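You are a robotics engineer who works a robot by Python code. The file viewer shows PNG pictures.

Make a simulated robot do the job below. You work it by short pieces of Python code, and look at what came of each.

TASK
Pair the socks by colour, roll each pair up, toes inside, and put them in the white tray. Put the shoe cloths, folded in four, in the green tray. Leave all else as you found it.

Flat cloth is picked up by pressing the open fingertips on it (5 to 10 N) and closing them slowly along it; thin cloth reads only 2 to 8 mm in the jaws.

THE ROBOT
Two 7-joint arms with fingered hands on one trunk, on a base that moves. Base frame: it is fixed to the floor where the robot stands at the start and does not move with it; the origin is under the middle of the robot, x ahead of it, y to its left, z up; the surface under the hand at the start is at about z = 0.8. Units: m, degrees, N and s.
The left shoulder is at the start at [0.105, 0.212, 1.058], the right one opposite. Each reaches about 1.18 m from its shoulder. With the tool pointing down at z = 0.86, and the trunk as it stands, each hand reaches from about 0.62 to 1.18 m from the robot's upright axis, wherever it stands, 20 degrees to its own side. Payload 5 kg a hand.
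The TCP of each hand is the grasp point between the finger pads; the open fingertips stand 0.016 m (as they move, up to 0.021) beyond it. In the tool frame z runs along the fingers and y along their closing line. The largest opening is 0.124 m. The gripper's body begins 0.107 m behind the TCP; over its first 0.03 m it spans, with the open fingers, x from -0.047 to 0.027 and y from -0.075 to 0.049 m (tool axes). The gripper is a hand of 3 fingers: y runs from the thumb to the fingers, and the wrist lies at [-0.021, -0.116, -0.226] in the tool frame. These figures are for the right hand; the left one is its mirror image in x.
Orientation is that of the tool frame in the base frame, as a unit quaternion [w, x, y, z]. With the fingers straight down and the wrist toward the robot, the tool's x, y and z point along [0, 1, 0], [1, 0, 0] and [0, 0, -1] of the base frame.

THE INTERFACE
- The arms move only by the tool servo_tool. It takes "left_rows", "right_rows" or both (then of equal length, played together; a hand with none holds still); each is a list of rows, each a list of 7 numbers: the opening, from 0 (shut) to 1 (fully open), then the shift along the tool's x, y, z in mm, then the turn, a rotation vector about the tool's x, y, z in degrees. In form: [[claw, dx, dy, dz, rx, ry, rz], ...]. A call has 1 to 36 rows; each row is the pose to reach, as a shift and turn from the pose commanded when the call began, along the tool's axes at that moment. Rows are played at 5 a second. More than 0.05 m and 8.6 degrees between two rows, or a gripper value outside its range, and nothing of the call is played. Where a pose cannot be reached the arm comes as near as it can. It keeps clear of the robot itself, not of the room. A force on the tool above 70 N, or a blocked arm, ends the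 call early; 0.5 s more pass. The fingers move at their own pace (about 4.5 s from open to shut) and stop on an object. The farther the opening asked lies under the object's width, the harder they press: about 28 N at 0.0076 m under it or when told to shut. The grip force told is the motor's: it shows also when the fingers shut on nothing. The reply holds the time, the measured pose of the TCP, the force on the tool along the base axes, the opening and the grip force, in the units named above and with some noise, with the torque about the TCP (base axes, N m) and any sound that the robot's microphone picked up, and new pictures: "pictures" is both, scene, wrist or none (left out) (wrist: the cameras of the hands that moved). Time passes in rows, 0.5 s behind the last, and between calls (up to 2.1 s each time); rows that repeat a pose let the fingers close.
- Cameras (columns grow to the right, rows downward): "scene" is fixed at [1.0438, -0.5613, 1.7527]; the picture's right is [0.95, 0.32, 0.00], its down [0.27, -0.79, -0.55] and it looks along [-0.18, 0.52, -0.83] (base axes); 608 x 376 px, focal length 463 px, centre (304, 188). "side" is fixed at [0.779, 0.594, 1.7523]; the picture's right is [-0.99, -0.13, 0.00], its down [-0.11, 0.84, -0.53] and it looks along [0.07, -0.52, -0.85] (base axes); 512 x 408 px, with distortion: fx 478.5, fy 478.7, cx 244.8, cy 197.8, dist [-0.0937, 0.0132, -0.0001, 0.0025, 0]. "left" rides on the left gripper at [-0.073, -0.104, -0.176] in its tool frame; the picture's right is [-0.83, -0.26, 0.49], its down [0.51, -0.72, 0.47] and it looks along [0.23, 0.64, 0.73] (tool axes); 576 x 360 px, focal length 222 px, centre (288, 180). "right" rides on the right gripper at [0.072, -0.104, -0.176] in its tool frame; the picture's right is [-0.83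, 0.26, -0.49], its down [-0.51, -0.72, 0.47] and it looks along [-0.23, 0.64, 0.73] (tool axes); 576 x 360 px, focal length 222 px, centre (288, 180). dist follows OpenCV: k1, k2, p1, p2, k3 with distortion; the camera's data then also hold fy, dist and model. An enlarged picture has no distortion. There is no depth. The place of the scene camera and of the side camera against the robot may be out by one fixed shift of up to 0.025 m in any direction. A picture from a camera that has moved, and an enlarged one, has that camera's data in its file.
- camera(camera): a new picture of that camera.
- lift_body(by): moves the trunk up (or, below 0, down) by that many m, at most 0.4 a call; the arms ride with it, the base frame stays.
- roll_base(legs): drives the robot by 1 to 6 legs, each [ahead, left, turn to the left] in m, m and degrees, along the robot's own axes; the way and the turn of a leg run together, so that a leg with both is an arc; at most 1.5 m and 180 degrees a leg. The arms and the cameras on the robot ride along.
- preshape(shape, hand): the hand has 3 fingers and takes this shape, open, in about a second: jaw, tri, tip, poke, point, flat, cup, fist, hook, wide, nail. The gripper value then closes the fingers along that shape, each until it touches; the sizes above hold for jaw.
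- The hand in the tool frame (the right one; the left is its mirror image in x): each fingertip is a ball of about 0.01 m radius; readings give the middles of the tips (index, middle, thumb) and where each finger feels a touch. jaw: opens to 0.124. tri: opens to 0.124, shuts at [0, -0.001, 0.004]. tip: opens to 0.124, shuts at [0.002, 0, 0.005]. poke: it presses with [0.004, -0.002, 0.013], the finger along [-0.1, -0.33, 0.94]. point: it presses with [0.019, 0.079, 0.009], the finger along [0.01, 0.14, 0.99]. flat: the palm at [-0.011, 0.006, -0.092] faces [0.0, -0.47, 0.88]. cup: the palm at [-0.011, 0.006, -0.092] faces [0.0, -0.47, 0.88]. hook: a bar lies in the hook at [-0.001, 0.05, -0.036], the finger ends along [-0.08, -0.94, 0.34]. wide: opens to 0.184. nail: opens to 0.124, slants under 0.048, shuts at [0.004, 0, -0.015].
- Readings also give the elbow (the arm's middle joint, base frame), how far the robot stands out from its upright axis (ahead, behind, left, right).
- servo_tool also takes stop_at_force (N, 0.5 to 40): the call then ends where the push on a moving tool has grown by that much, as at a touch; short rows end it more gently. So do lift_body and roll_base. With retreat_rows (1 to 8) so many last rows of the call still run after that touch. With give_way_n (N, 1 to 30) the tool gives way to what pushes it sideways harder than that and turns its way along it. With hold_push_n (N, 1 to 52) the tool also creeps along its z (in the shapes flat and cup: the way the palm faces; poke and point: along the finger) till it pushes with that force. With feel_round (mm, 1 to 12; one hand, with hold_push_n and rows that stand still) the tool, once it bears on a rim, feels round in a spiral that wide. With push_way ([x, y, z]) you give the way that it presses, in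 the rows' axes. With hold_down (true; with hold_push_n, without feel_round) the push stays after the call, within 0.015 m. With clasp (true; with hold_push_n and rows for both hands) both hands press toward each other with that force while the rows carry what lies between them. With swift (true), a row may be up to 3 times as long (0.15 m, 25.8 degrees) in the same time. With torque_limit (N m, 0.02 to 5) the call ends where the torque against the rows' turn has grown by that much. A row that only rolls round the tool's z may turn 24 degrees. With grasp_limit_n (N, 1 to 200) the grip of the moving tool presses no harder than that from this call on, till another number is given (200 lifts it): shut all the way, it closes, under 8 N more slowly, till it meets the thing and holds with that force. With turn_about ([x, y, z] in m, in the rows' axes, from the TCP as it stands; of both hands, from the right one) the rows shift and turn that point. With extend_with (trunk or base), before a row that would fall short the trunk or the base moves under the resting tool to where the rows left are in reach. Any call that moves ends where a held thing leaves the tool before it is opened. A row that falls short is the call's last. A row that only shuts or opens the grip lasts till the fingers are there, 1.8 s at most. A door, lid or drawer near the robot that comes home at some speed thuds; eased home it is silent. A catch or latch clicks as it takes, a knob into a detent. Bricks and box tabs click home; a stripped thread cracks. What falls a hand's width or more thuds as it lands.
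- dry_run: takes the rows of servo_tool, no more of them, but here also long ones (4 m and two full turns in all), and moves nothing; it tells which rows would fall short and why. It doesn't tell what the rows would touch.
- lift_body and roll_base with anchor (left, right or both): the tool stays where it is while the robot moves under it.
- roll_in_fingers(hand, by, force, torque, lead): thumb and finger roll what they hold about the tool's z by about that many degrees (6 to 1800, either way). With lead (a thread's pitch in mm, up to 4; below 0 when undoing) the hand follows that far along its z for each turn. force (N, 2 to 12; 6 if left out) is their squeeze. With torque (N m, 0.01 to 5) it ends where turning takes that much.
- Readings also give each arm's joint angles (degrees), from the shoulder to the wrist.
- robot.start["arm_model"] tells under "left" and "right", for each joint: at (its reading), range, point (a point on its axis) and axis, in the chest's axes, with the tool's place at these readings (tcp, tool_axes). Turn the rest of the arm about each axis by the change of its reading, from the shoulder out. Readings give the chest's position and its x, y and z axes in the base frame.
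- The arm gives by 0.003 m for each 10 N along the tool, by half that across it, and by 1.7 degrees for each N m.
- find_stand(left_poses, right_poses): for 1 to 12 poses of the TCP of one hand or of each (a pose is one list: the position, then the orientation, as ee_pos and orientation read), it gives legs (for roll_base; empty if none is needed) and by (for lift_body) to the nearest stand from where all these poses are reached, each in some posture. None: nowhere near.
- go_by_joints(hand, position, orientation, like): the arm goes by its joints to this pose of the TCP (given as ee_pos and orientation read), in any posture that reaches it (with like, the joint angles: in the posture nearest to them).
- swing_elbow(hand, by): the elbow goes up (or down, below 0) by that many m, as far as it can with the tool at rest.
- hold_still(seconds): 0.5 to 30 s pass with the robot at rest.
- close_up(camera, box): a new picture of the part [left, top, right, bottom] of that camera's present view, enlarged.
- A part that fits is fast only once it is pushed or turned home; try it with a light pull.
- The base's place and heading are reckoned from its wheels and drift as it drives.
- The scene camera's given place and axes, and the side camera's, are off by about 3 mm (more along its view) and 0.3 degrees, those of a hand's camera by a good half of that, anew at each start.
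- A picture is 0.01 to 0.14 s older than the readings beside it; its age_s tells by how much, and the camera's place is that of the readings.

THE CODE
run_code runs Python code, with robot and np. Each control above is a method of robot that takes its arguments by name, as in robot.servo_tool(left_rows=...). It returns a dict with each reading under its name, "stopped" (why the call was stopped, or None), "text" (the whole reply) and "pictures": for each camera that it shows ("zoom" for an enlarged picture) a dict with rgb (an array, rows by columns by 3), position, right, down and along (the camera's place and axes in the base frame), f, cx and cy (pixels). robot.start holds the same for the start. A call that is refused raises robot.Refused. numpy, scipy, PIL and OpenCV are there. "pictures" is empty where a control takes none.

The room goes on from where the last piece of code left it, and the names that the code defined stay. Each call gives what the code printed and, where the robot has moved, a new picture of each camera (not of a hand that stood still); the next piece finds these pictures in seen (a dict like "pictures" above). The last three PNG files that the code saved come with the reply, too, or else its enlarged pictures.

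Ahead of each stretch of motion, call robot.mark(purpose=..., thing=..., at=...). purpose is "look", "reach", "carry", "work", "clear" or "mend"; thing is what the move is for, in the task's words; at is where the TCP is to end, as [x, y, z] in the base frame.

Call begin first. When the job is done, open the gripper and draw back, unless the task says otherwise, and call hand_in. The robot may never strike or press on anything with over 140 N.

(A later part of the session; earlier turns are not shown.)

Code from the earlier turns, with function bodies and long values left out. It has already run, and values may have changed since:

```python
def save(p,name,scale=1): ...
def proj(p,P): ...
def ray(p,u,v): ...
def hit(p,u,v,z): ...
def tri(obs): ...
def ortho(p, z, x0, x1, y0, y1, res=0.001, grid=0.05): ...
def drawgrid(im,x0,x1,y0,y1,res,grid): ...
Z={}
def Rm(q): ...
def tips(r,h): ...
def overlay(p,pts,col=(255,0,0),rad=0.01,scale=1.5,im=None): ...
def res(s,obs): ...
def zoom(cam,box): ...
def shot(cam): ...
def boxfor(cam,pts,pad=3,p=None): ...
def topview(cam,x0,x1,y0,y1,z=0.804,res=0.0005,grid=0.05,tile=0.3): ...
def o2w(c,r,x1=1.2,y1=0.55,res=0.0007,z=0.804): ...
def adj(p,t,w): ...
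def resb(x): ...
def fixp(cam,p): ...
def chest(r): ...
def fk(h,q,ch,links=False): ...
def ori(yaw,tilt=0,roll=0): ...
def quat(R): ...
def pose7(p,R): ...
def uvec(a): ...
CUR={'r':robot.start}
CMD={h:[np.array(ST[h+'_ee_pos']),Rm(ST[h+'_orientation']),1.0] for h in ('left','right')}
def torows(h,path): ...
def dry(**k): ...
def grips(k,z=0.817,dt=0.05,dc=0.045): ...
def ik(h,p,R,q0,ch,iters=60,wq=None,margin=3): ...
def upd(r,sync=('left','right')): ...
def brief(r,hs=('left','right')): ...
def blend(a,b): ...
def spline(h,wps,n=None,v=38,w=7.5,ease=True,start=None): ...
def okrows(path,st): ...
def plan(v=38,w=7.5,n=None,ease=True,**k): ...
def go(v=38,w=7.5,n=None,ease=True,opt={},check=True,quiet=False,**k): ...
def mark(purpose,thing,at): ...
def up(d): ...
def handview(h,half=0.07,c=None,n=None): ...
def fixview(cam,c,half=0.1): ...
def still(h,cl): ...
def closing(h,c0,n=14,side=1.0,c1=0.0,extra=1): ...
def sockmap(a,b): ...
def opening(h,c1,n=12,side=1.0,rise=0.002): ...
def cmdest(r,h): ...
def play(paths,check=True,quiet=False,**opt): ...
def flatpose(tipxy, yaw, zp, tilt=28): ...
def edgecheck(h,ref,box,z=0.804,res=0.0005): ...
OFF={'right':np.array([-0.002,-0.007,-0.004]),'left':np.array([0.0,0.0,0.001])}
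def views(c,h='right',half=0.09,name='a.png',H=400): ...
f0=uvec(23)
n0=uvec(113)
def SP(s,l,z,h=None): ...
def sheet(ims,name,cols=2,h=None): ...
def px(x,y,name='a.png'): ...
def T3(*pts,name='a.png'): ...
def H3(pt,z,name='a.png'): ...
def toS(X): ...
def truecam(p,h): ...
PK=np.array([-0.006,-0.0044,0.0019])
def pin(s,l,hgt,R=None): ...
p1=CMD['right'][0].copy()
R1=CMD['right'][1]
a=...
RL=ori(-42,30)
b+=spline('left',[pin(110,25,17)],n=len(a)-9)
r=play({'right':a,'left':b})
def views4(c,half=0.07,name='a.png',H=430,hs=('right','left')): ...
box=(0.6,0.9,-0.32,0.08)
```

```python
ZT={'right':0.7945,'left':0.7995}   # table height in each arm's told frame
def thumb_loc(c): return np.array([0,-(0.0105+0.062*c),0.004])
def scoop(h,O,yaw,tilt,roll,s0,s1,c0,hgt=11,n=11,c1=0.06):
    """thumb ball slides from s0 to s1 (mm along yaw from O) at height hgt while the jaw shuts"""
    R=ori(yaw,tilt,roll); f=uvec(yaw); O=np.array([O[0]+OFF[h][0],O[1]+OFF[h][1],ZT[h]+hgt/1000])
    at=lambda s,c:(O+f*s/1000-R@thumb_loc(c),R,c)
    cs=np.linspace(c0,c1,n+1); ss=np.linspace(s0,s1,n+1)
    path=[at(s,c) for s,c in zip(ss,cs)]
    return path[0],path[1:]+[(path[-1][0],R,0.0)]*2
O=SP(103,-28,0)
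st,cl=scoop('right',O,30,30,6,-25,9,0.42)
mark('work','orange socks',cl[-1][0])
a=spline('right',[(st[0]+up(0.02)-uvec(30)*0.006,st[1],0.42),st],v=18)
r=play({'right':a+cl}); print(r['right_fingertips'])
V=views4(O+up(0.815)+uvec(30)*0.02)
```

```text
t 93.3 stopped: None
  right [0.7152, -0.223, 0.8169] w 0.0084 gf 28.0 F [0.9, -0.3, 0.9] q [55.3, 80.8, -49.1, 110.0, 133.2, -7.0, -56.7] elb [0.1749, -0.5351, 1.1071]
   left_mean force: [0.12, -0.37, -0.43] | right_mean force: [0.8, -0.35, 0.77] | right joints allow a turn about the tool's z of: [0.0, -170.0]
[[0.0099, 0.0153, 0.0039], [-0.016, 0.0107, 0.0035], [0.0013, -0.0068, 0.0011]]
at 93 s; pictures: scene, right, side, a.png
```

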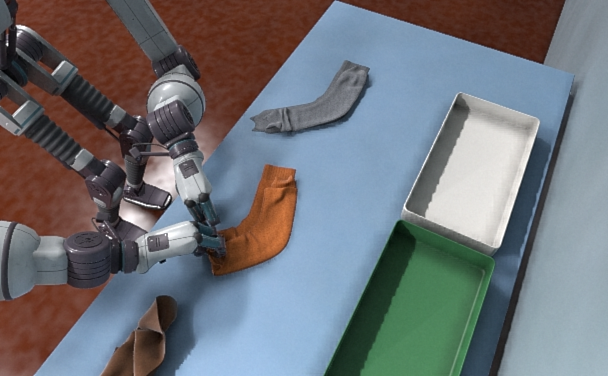

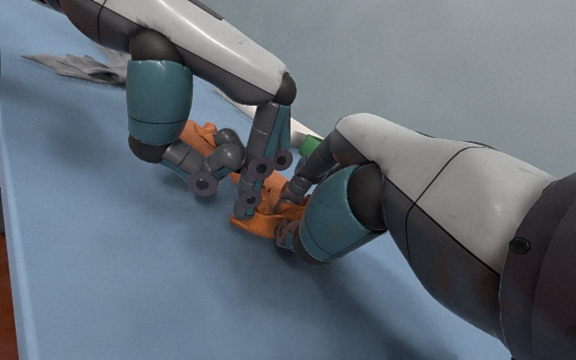

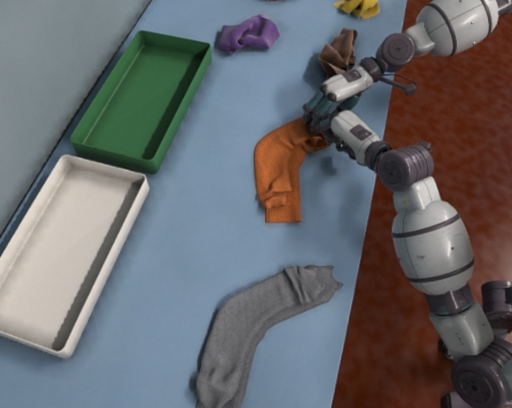

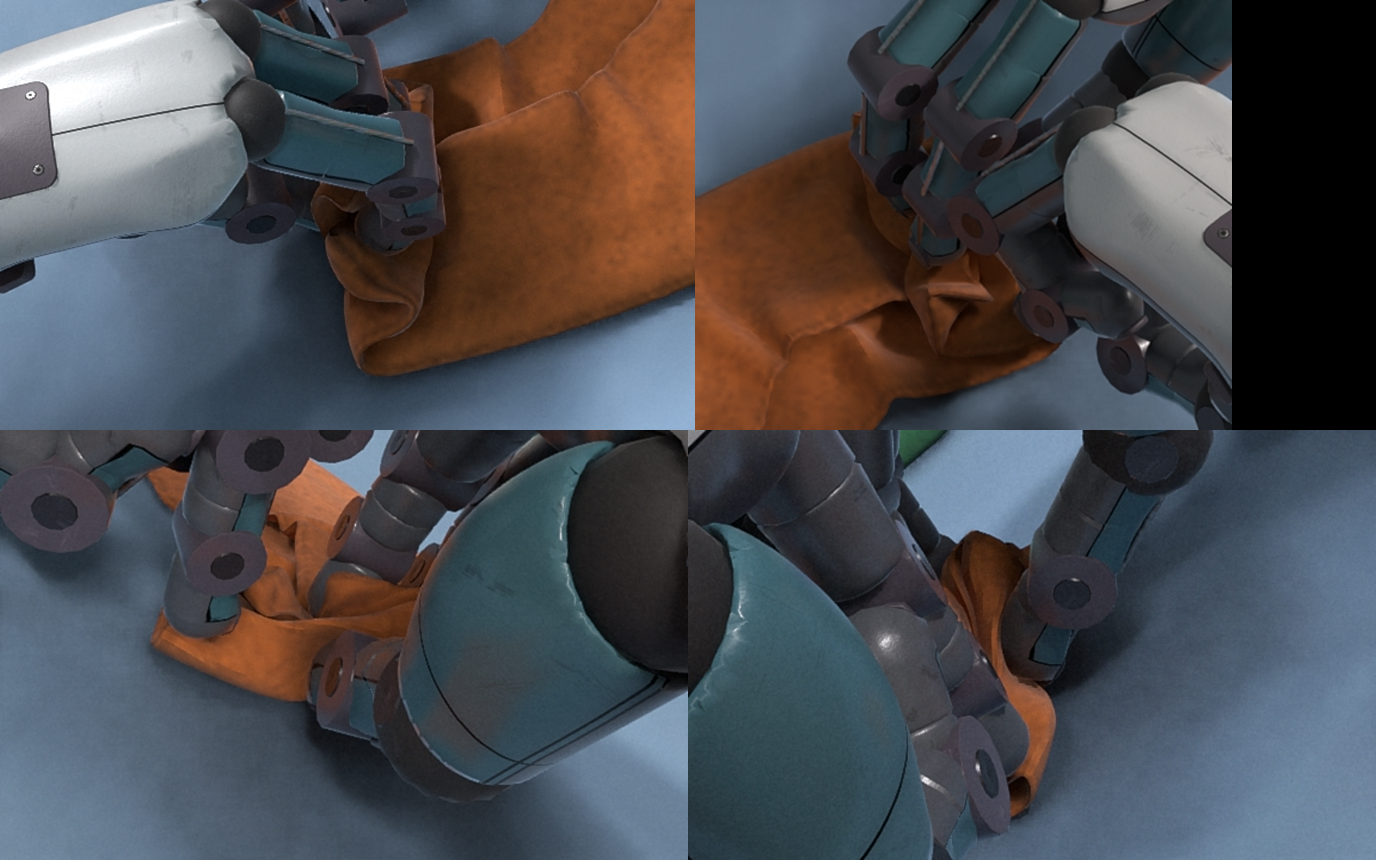

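```python
p0=CMD['right'][0].copy(); pl=CMD['left'][0].copy()
mark('work','orange socks',p0+uvec(40)*0.09+up(0.02))
a=still('right',[0,0])+spline('right',[(p0+uvec(30)*0.004+up(0.022),ori(30,15,5),0),(p0+uvec(32)*0.028+up(0.042),ori(34,-10,3),0),(p0+uvec(36)*0.062+up(0.038),ori(41,-33,2),0),(p0+uvec(39)*0.088+up(0.022),ori(46,-48,2),0)],v=14,w=6.5)
b=spline('left',[(pl+n0*0.018+up(0.02),RL,1.0),(pl+n0*0.07-f0*0.005+up(0.04),ori(-42,33),1.0)],n=8); b+=[b[-1]]*(len(a)-len(b))
r=play({'right':a,'left':b})
V=views4(CMD['right'][0]-uvec(45)*0.02-up(0.02))
```

```text
t 97.4 stopped: None
  right [0.7837, -0.1681, 0.8384] w 0.0034 gf 28.2 F [-0.2, 0.2, 0.1] q [111.2, 40.9, -88.9, 76.7, 84.0, -94.2, -8.6] elb [0.4902, -0.354, 1.129]
  left [0.661, -0.1093, 0.8617] w 0.0 gf 0.1 F [0.2, -0.6, -0.2] q [55.4, 7.7, -51.2, 117.1, 4.0, -58.3, 22.2] elb [0.3319, 0.3929, 0.7671]
   left joints allow a turn about the tool's z of: [300.0, -110.0] | right joints allow a turn about the tool's z of: [130.0, -70.0]
at 97 s; pictures: scene, right, left, side, a.png
```

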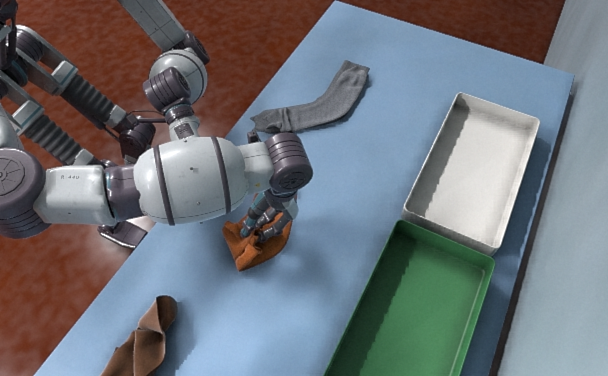

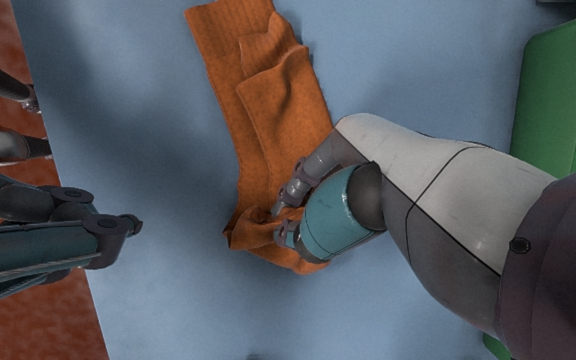

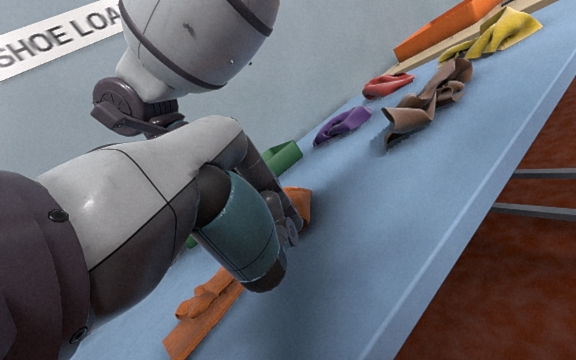

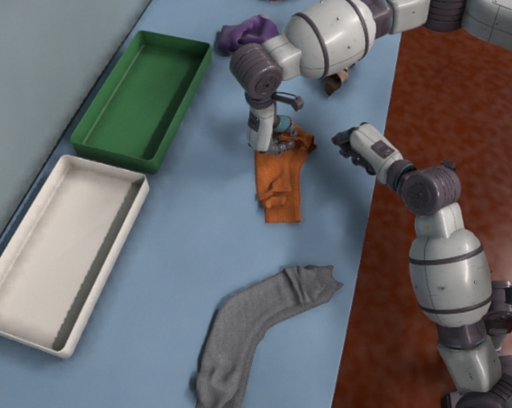

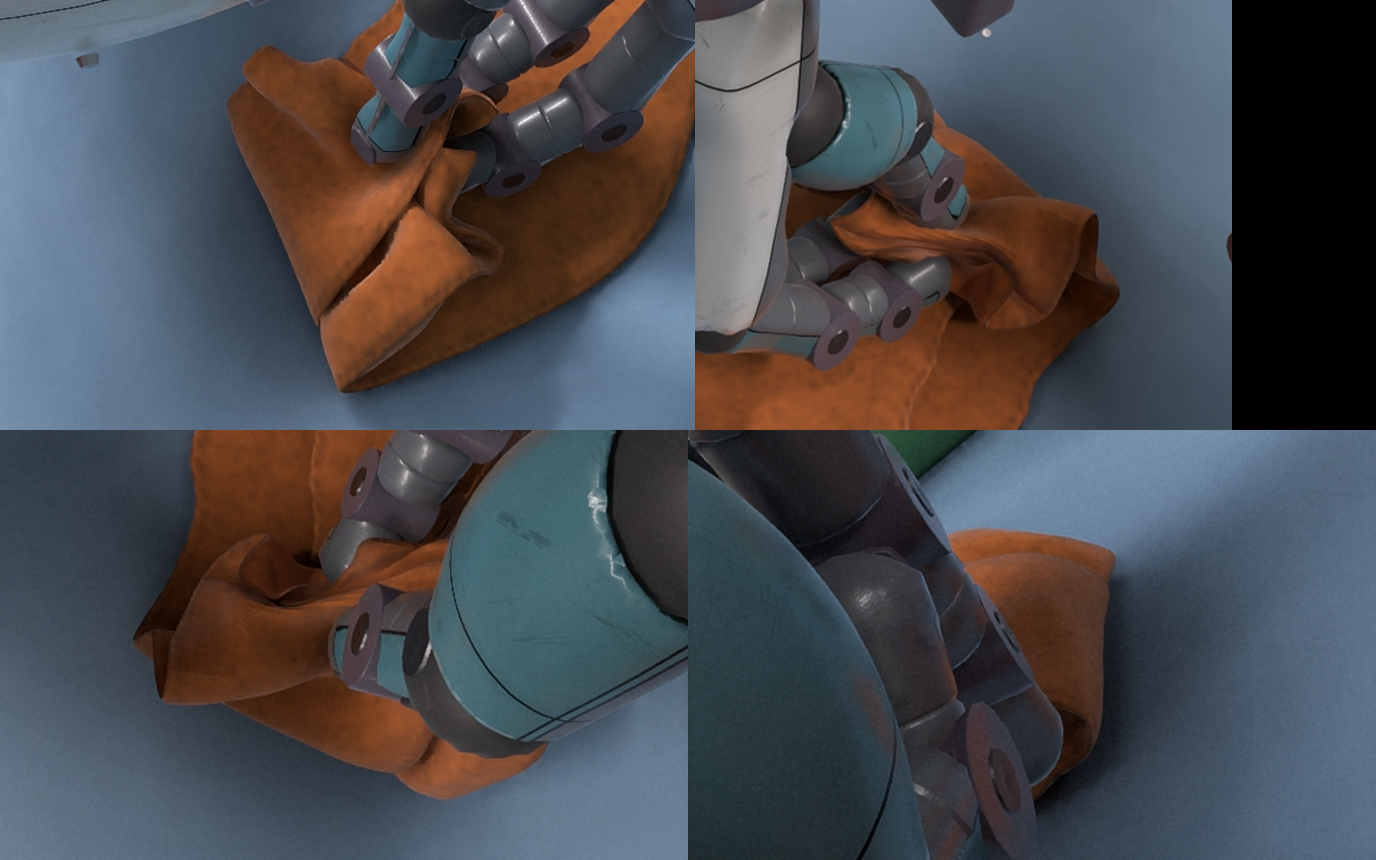

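```python
def release(h,yaw,c=0.16,out=0.03,end=None,n=4):
    p,R,_=CMD[h]; f=uvec(yaw)
    a=[(p-R[:,1]*max(0,cc-0.03)*0.062+f*0.0015*(i+1),R,cc) for i,cc in enumerate(np.linspace(0.03,c,n+1)[1:])]
    w=[(a[-1][0]+f*out+up(0.006),R,c+0.04)]
    return a+spline(h,w+(end or []),start=a[-1],v=22)
p1=CMD['right'][0].copy()
a=release('right',50,end=[(p1+uvec(50)*0.035+up(0.05),ori(50,-28),0.35),(p1-uvec(50)*0.01+up(0.07),ori(54,10),0.5)])
r=play({'right':a})
V=views4(p1*[1,1,0]-uvec(45)*0.015+up(0.815),half=0.08)
```

```text
t 101.1 stopped: None
  right [0.7777, -0.176, 0.9087] w 0.0608 gf 0.0 F [0.5, 0.0, 0.3] q [96.0, 68.5, -68.7, 99.8, 105.2, -48.0, -33.9] elb [0.304, -0.5, 1.1181]
   right joints allow a turn about the tool's z of: [180.0, -150.0]
at 101 s; pictures: scene, right, side, a.png
```

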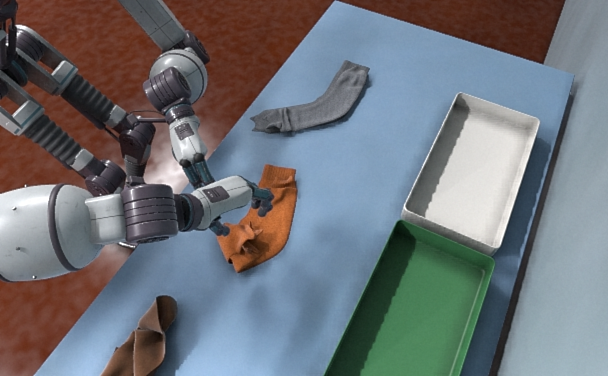

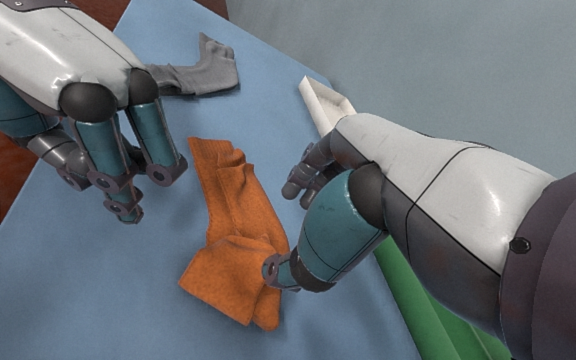

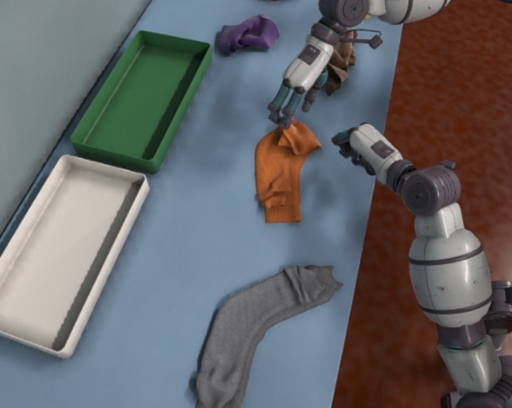

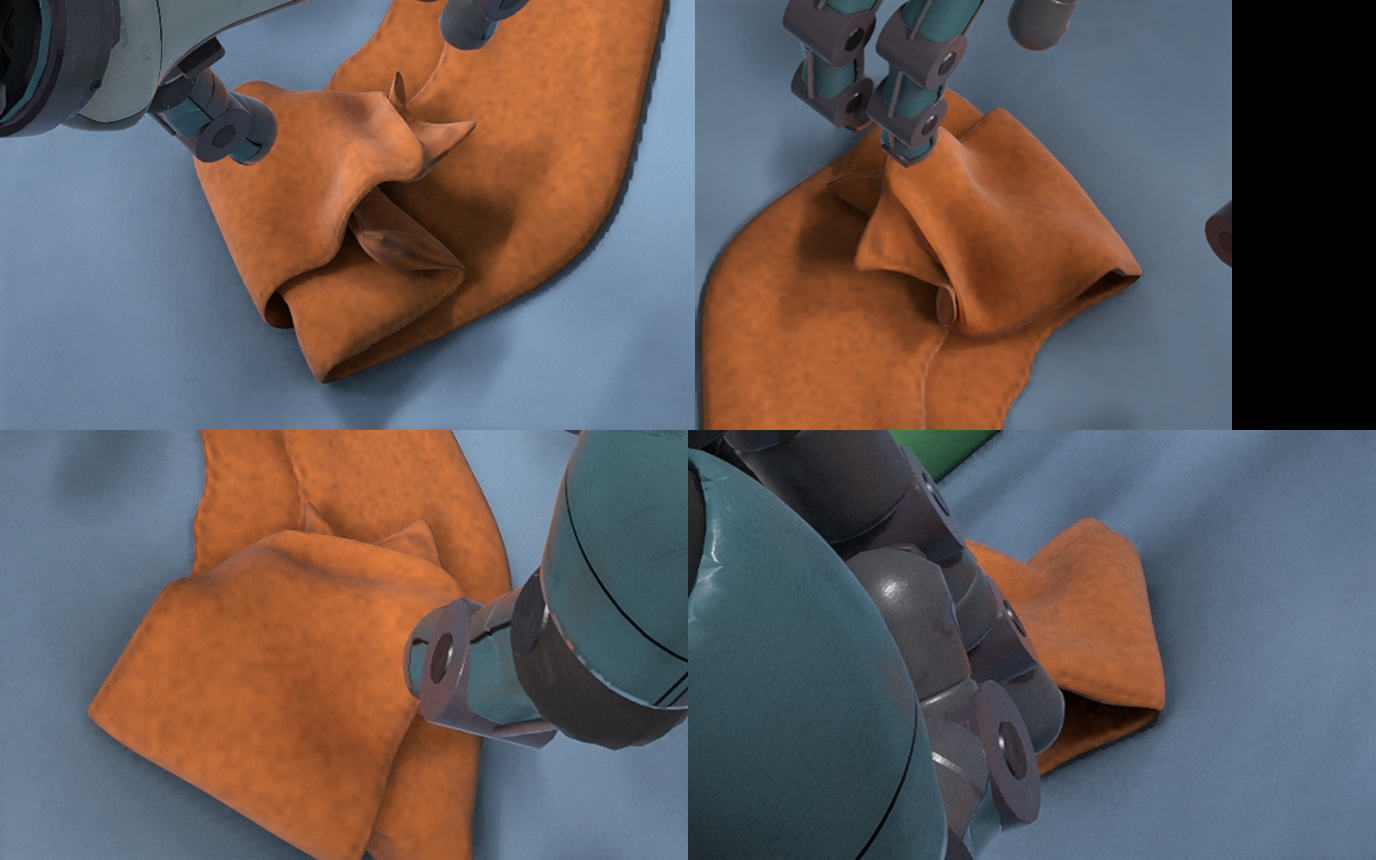

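```python
for nm,pp in {'rear inner':[(1140,272),(90,714),(1163,708)],'rear outer lower':[(262,305),(1000,110),(1100,520)],'outer low':[(325,378),(950,90)],'spike1':[(398,73),(858,265),(308,505)],'spike2':[(475,122),(828,185),(425,521)],'apex':[(420,170),(890,165)]}.items():
    X,e=T3(*pp); print(nm,X,e)
box=(0.66,0.9,-0.3,0.08)
sheet([topview('scene',*box,z=0.808),topview('side',*box,z=0.808),topview('right',*box,z=0.804,tile=0.5)],'b.png',h=480)
```

```text
rear inner [ 0.7049 -0.1691  0.8047] [0.001  0.0019 0.0022]
rear outer lower [ 0.7636 -0.2232  0.8281] [0.0038 0.0022 0.0035]
outer low [ 0.7864 -0.2404  0.812 ] [0.0041 0.0041]
spike1 [ 0.785  -0.1285  0.8341] [0.0106 0.0243 0.0158]
spike2 [ 0.8131 -0.1467  0.8496] [0.0037 0.0128 0.0131]
apex [ 0.802  -0.1684  0.851 ] [0.0004 0.0004]
at 101 s; pictures: b.png
```

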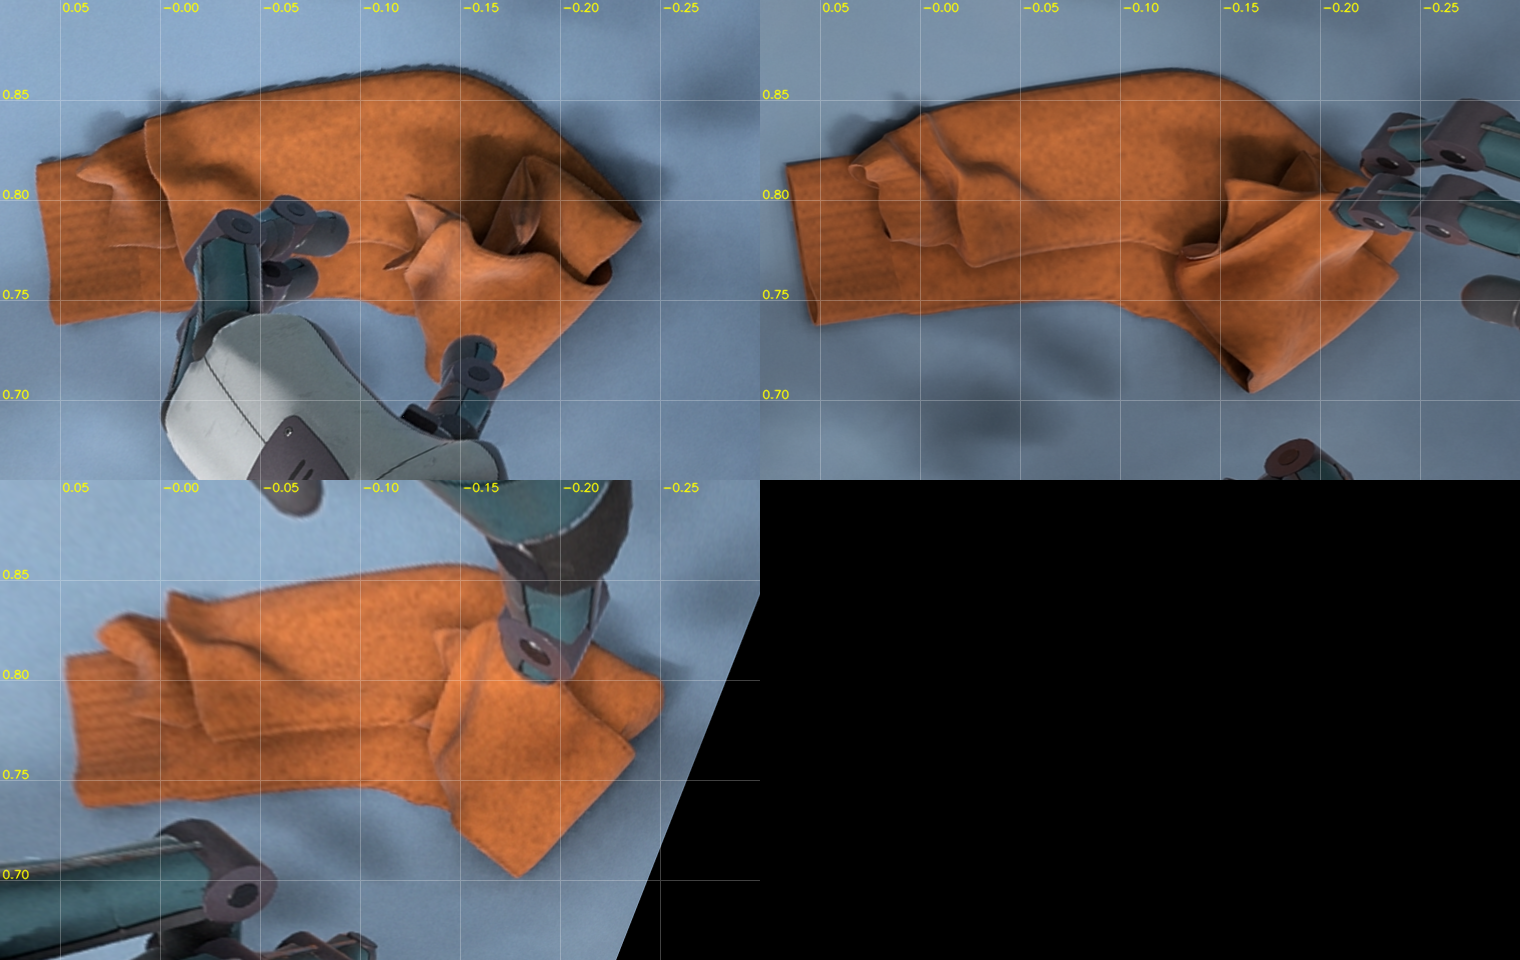

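```python
f=uvec(48); A=np.array([0.80,-0.163,0])+OFF['right']
mark('mend','orange socks',A-f*0.09+up(0.88))
r=go(v=20,right=[(A+f*0.05+up(0.885),ori(48,-20),0.25),(A+f*0.055+up(0.845),ori(48,-32),0.08),(A+f*0.02+up(0.842),ori(48,-32),0.08),(A-f*0.025+up(0.858),ori(46,-28),0.08),(A-f*0.07+up(0.868),ori(42,-20),0.08),(A-f*0.11+up(0.872),ori(38,-10),0.08),(A-f*0.12+up(0.905),ori(35,0),0.2)])
box=(0.56,0.9,-0.34,0.08)
V=views4(np.array([0.68,-0.24,0.81]),half=0.09)
sheet([topview('scene',*box,z=0.808),topview('side',*box,z=0.808)],'b.png',h=600)
```

```text
t 104.4 stopped: stopped in row 14 (right hand): the held thing left the tool; the commanded pose is now the measured one
  right [0.7669, -0.2037, 0.8588] w 0.0084 gf 0.2 F [0.0, -0.2, -0.4] q [107.4, 57.8, -81.1, 93.2, 85.1, -75.3, -9.7] elb [0.389, -0.4529, 1.1311]
   right joints allow a turn about the tool's z of: [180.0, -150.0] | stopped in row 14 (right hand): the held thing left the tool; the commanded pose is now the measured one
at 104 s; pictures: scene, right, side, a.png, b.png
```

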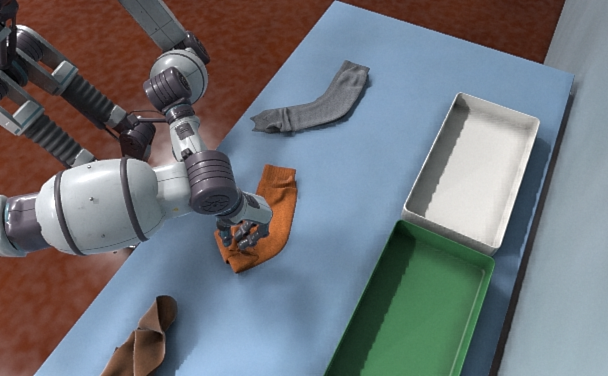

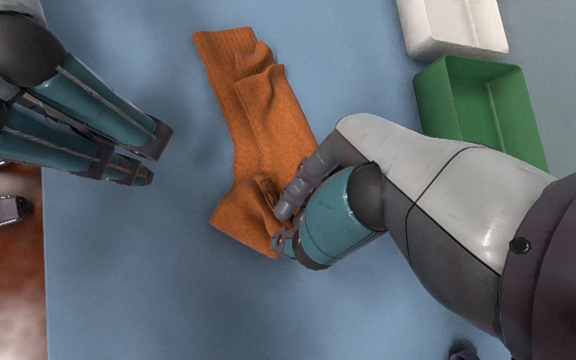

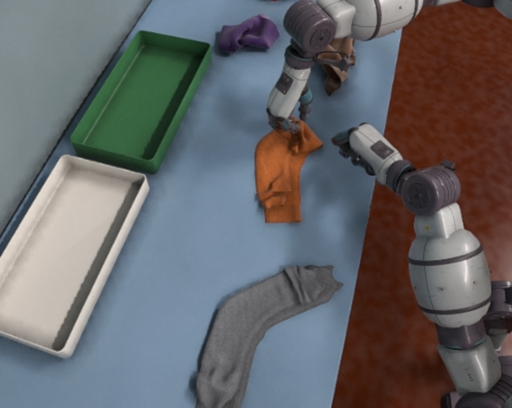

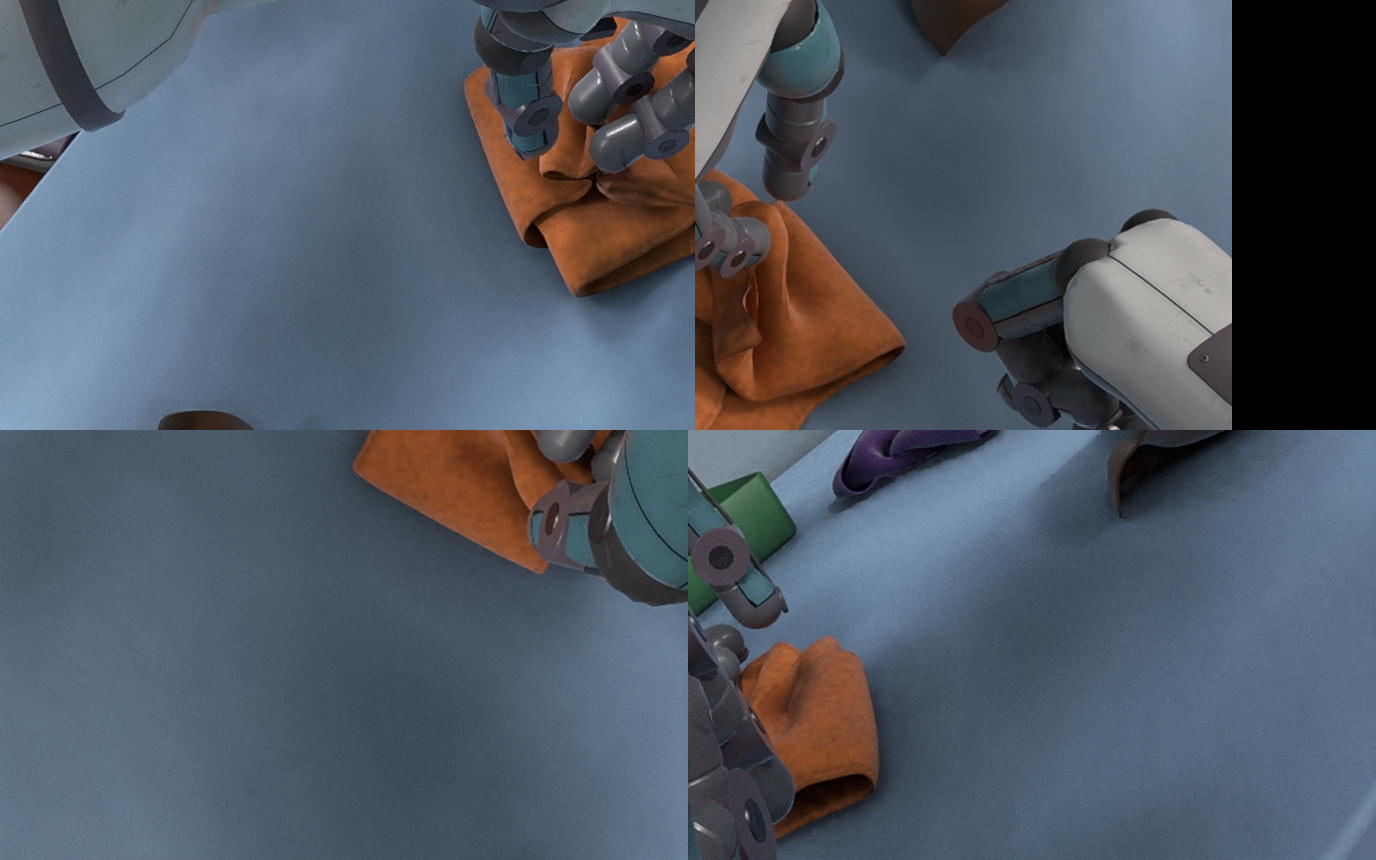

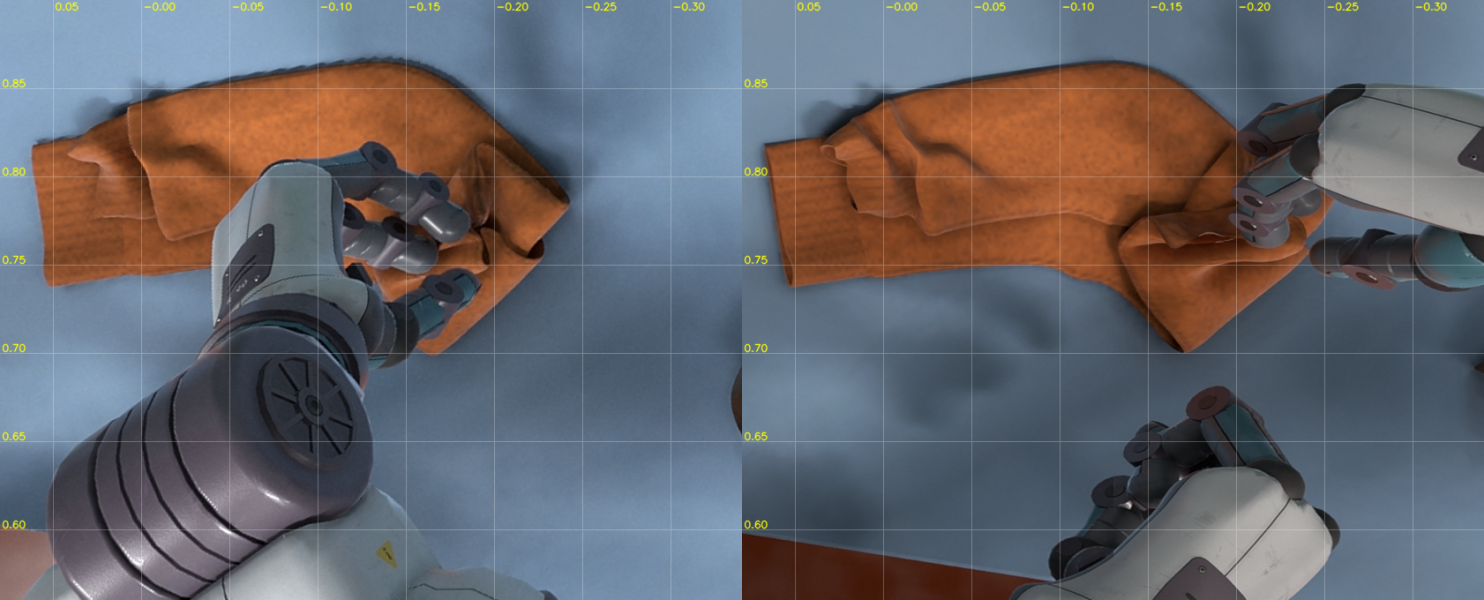

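```python
V=views4(np.array([0.77,-0.185,0.825]),half=0.06)
print(tips(CUR['r'],'right')-OFF['right'])
```

```text
[[ 0.7700593  -0.18378848  0.85274224]
 [ 0.78656721 -0.19967207  0.85153384]
 [ 0.75783154 -0.20796449  0.86543444]]
at 104 s; pictures: a.png
```

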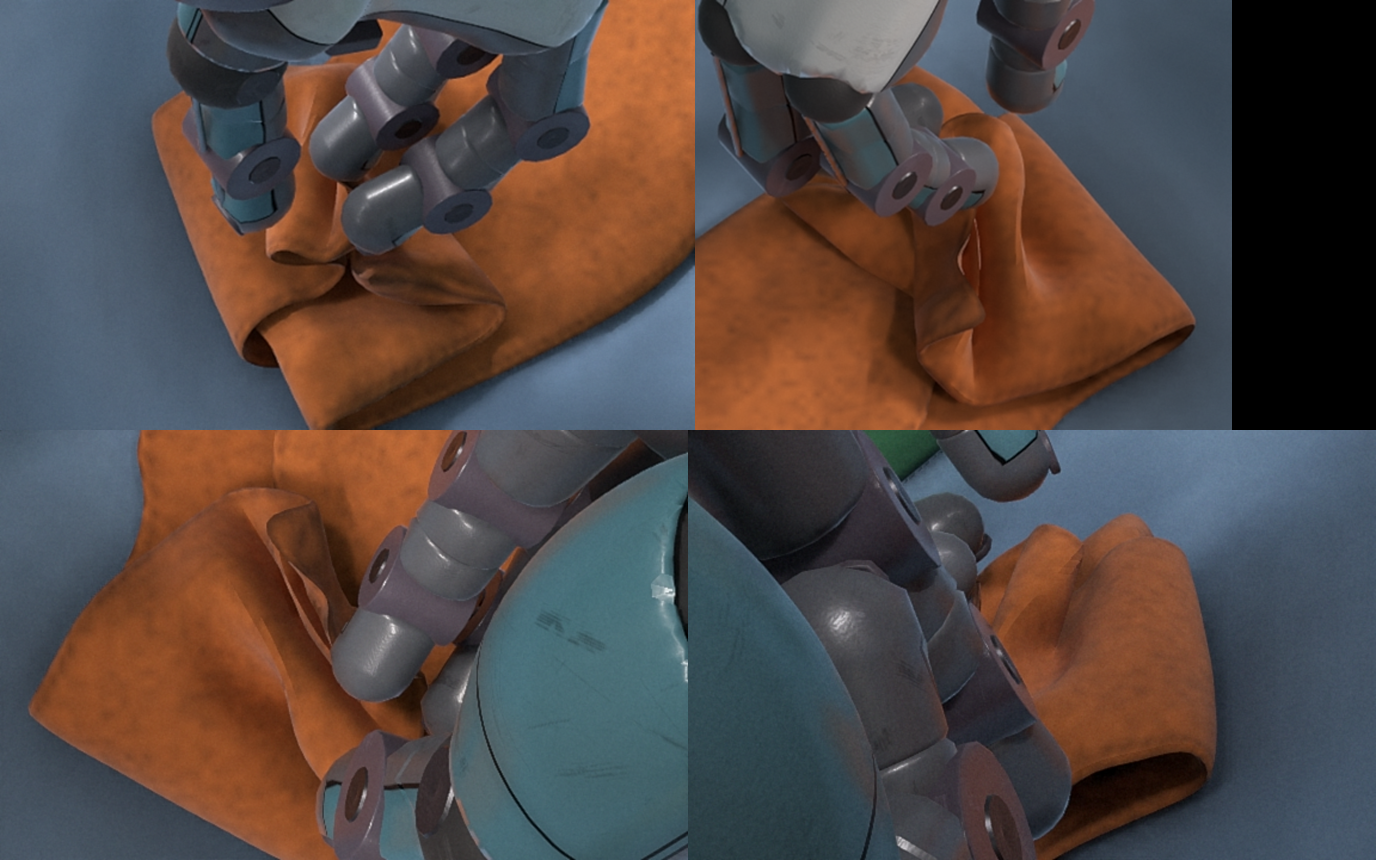

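```python
for nm,pp in {'apex r':[(275,250),(985,115)],'spike':[(982,320),(268,518)],'front l':[(920,352),(300,492)],'upper ridge end':[(505,310),(790,200)],'upper ridge in':[(358,268),(1048,525)]}.items():
    X,e=T3(*pp); print(nm,X,e)
```

```text
apex r [ 0.7642 -0.2084  0.8443] [0.0023 0.0023]
spike [ 0.7616 -0.1442  0.8324] [0.0005 0.0005]
front l [ 0.776  -0.1396  0.82  ] [0.001 0.001]
upper ridge end [ 0.8193 -0.1933  0.8149] [0.001 0.001]
upper ridge in [ 0.7817 -0.2089  0.8398] [0.0047 0.0047]
at 104 s; pictures: none, as the robot has not moved
```

```python
A=np.array([0.768,-0.176,0])+OFF['right']
B=np.array([0.662,-0.243,0])+OFF['right']
mark('mend','orange socks',B+up(0.84))
a=spline('right',[(A+up(0.866),ori(28,-8),0.3),(A+up(0.834),ori(18,0),0.3)],v=15)
a+=[(a[-1][0],a[-1][1],c) for c in np.r_[np.linspace(0.26,0,7),0]]
r=play({'right':a})
r=go(v=18,right=[(A+[-0.008,-0.008,0.866],ori(20,0),0),((A+B)/2+up(0.878),ori(32,8),0),(B+[0.012,0.008,0.858],ori(42,15),0),(B+up(0.838),ori(45,18),0)])
V=views4(np.array([0.7,-0.215,0.82]),half=0.08)
```

```text
t 108.6 stopped: None
  right [0.7652, -0.1831, 0.8309] w 0.0102 gf 27.8 F [0.3, 0.3, 0.3] q [96.7, 68.1, -77.5, 109.1, 60.9, -50.2, 29.9] elb [0.3071, -0.498, 1.1132]
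   left_mean force: [0.09, -0.5, -0.37] | right_mean force: [0.19, 0.35, 0.23] | right joints allow a turn about the tool's z of: [140.0, -190.0]
t 111.4 stopped: None
  right [0.6604, -0.2504, 0.8335] w 0.0081 gf 27.6 F [0.5, 0.0, 0.7] q [86.1, 87.6, -77.4, 112.2, 123.5, -22.4, -52.0] elb [0.161, -0.5441, 1.1661]
   right joints allow a turn about the tool's z of: [0.0, -160.0]
at 112 s; pictures: scene, right, side, a.png
```

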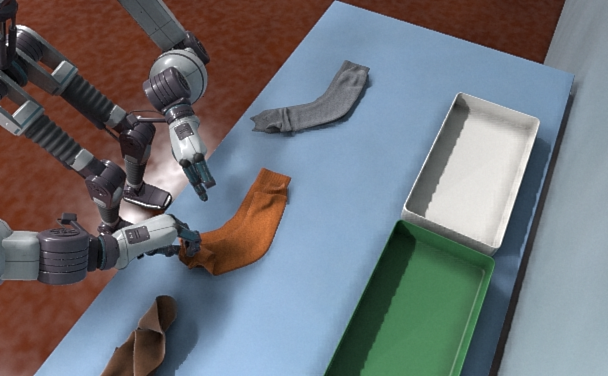

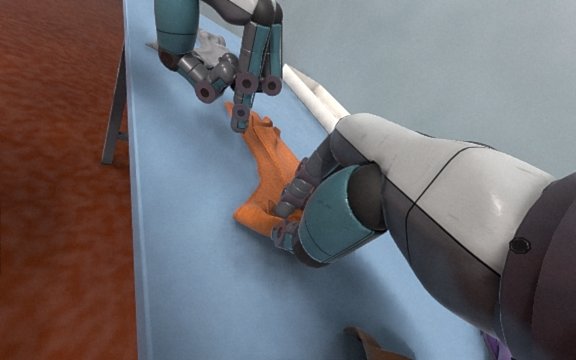

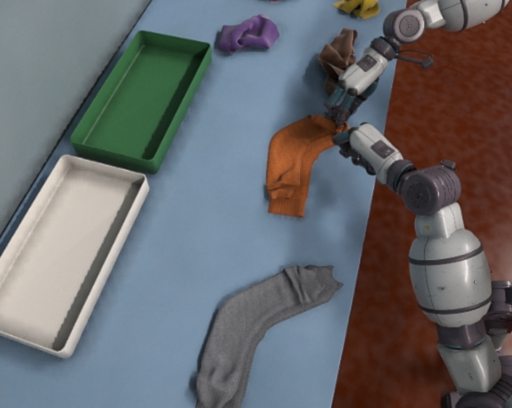

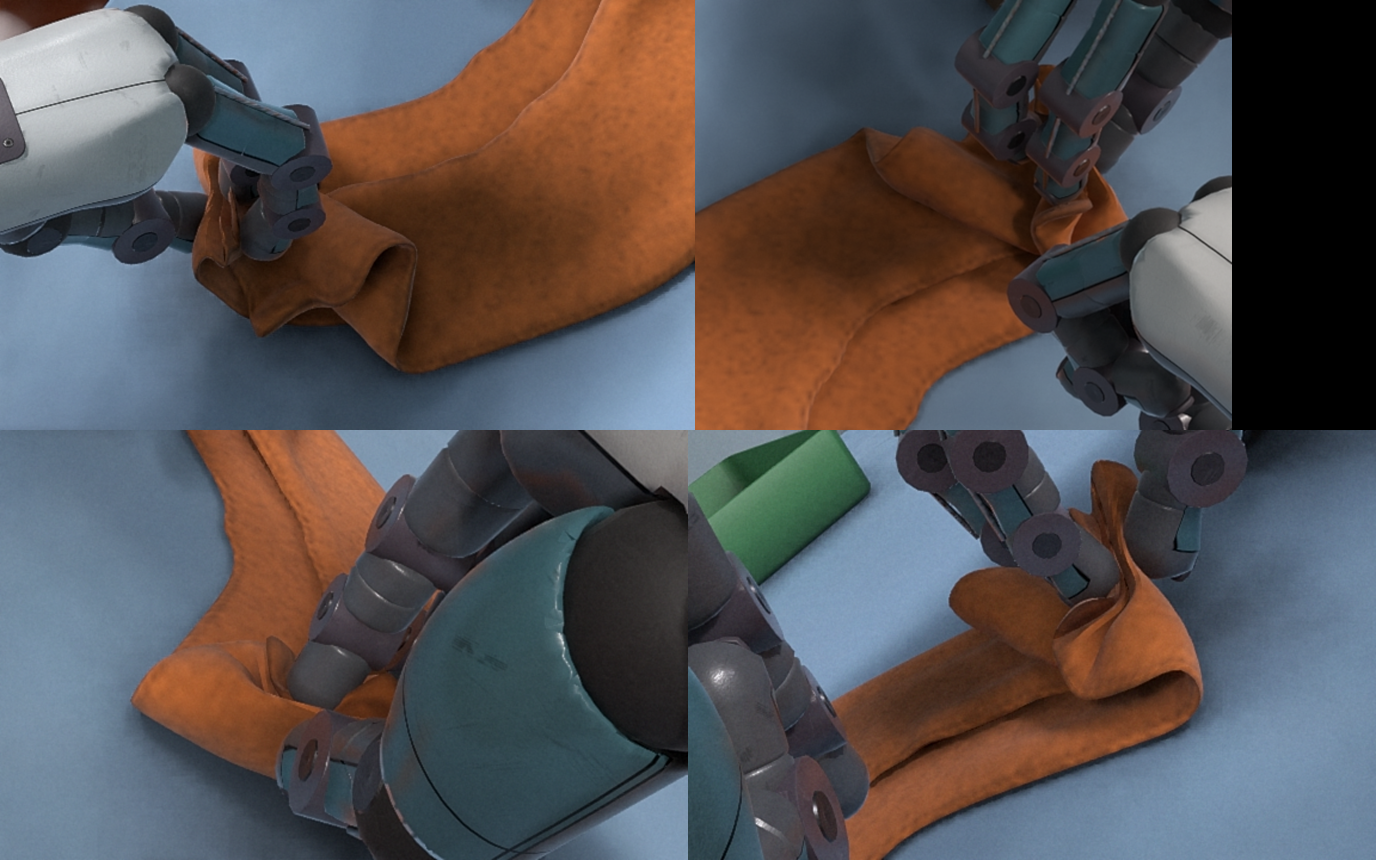

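```python
p0=CMD['right'][0].copy(); f=uvec(41)
mark('work','orange socks',p0+f*0.055)
r=go(v=12,w=7,right=[(p0+f*0.012+up(0.012),ori(43,-5),0),(p0+f*0.035+up(0.014),ori(42,-32),0),(p0+f*0.056+up(0.003),ori(42,-58),0)])
V=views4(CMD['right'][0]-f*0.012-up(0.012),half=0.065)
```

```text
t 114.6 stopped: None
  right [0.7028, -0.2136, 0.8366] w 0.0065 gf 27.8 F [-0.1, 0.5, 0.0] q [109.6, 47.2, -89.8, 86.6, 82.0, -102.7, -2.2] elb [0.455, -0.3941, 1.123]
   right joints allow a turn about the tool's z of: [110.0, -80.0]
at 115 s; pictures: scene, right, side, a.png
```

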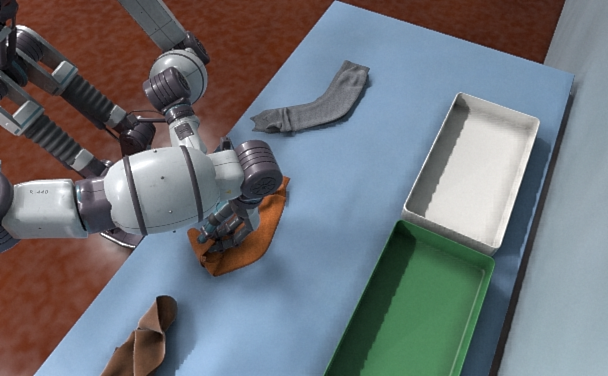

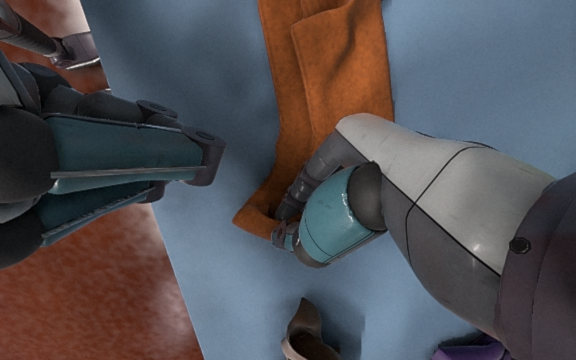

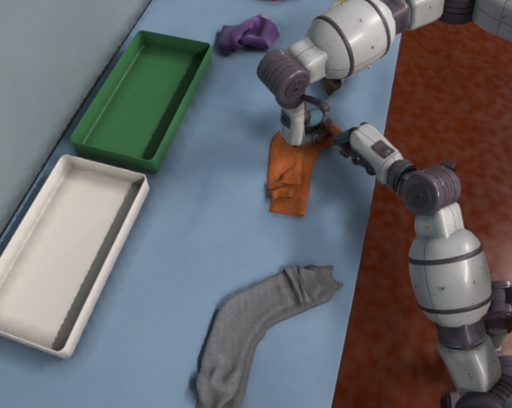

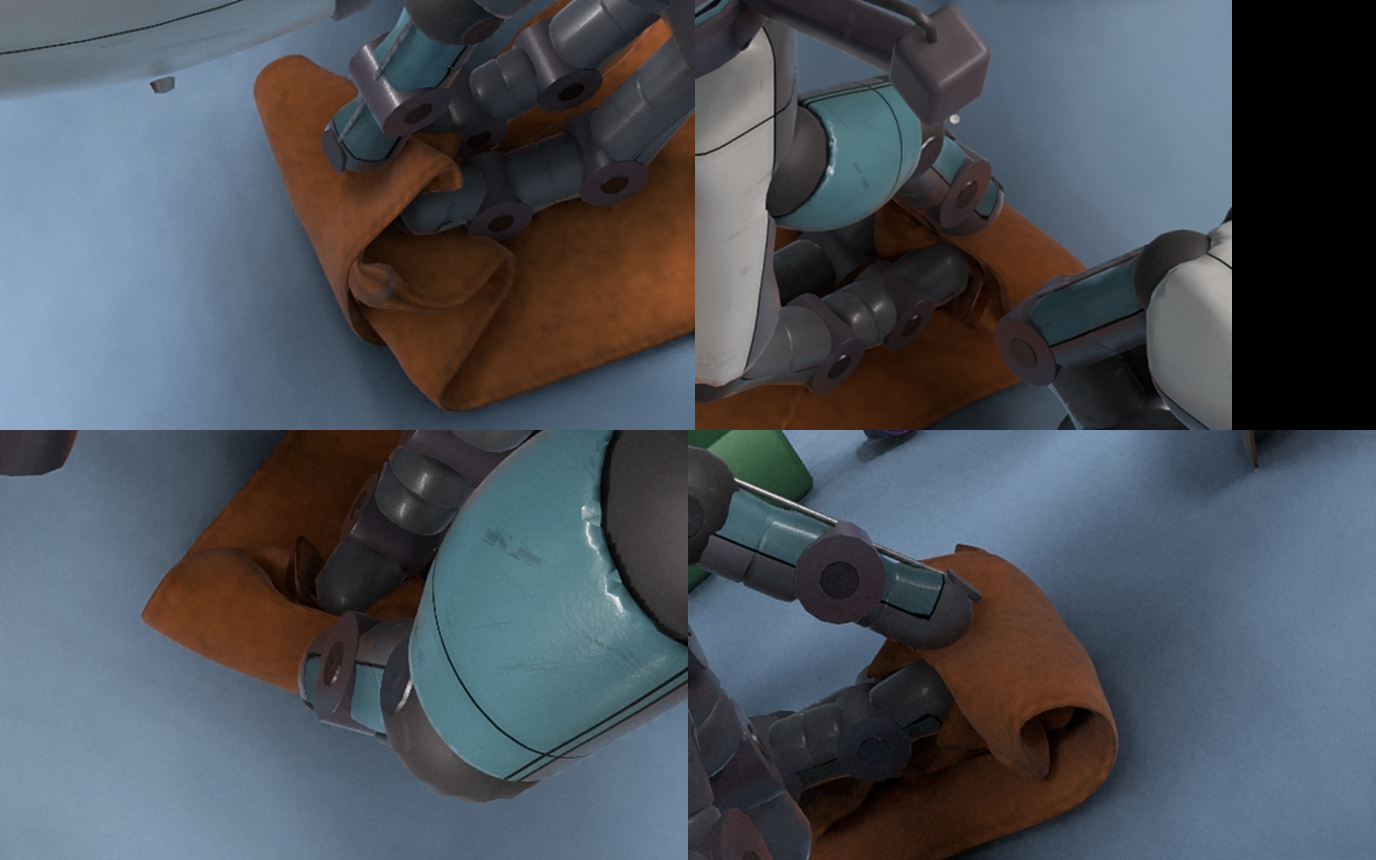

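```python
p1=CMD['right'][0].copy(); f=uvec(38)
B=p1-f*0.098+up(-0.002)
mark('mend','orange socks',B)
a=spline('right',[(p1-f*0.015+up(0.018),ori(41,-38),0),(p1-f*0.05+up(0.03),ori(39,-10),0),(p1-f*0.085+up(0.014),ori(37,10),0),(B,ori(36,14),0)],v=16,w=7.5)
a+=[(B-f*0.002*i,a[-1][1],c) for i,c in enumerate((0.08,0.13,0.18,0.23,0.27))]
a+=spline('right',[(a[-1][0]+up(0.03),ori(36,12),0.32),(a[-1][0]+up(0.06)+f*0.05,ori(36,5),0.36)],start=a[-1],v=22)
r=play({'right':a})
V=views4(np.array([0.67,-0.245,0.81]),half=0.08)
box=(0.56,0.9,-0.34,0.08)
sheet([topview('scene',*box,z=0.808),topview('side',*box,z=0.808)],'b.png',h=600)
```

```text
t 120.8 stopped: None
  right [0.658, -0.2479, 0.8944] w 0.0446 gf 0.0 F [0.0, -0.4, 0.0] q [92.6, 86.8, -71.6, 118.2, 88.7, -40.3, -6.7] elb [0.1699, -0.543, 1.1721]
   right joints allow a turn about the tool's z of: [150.0, -180.0]
at 121 s; pictures: scene, right, side, a.png, b.png
```

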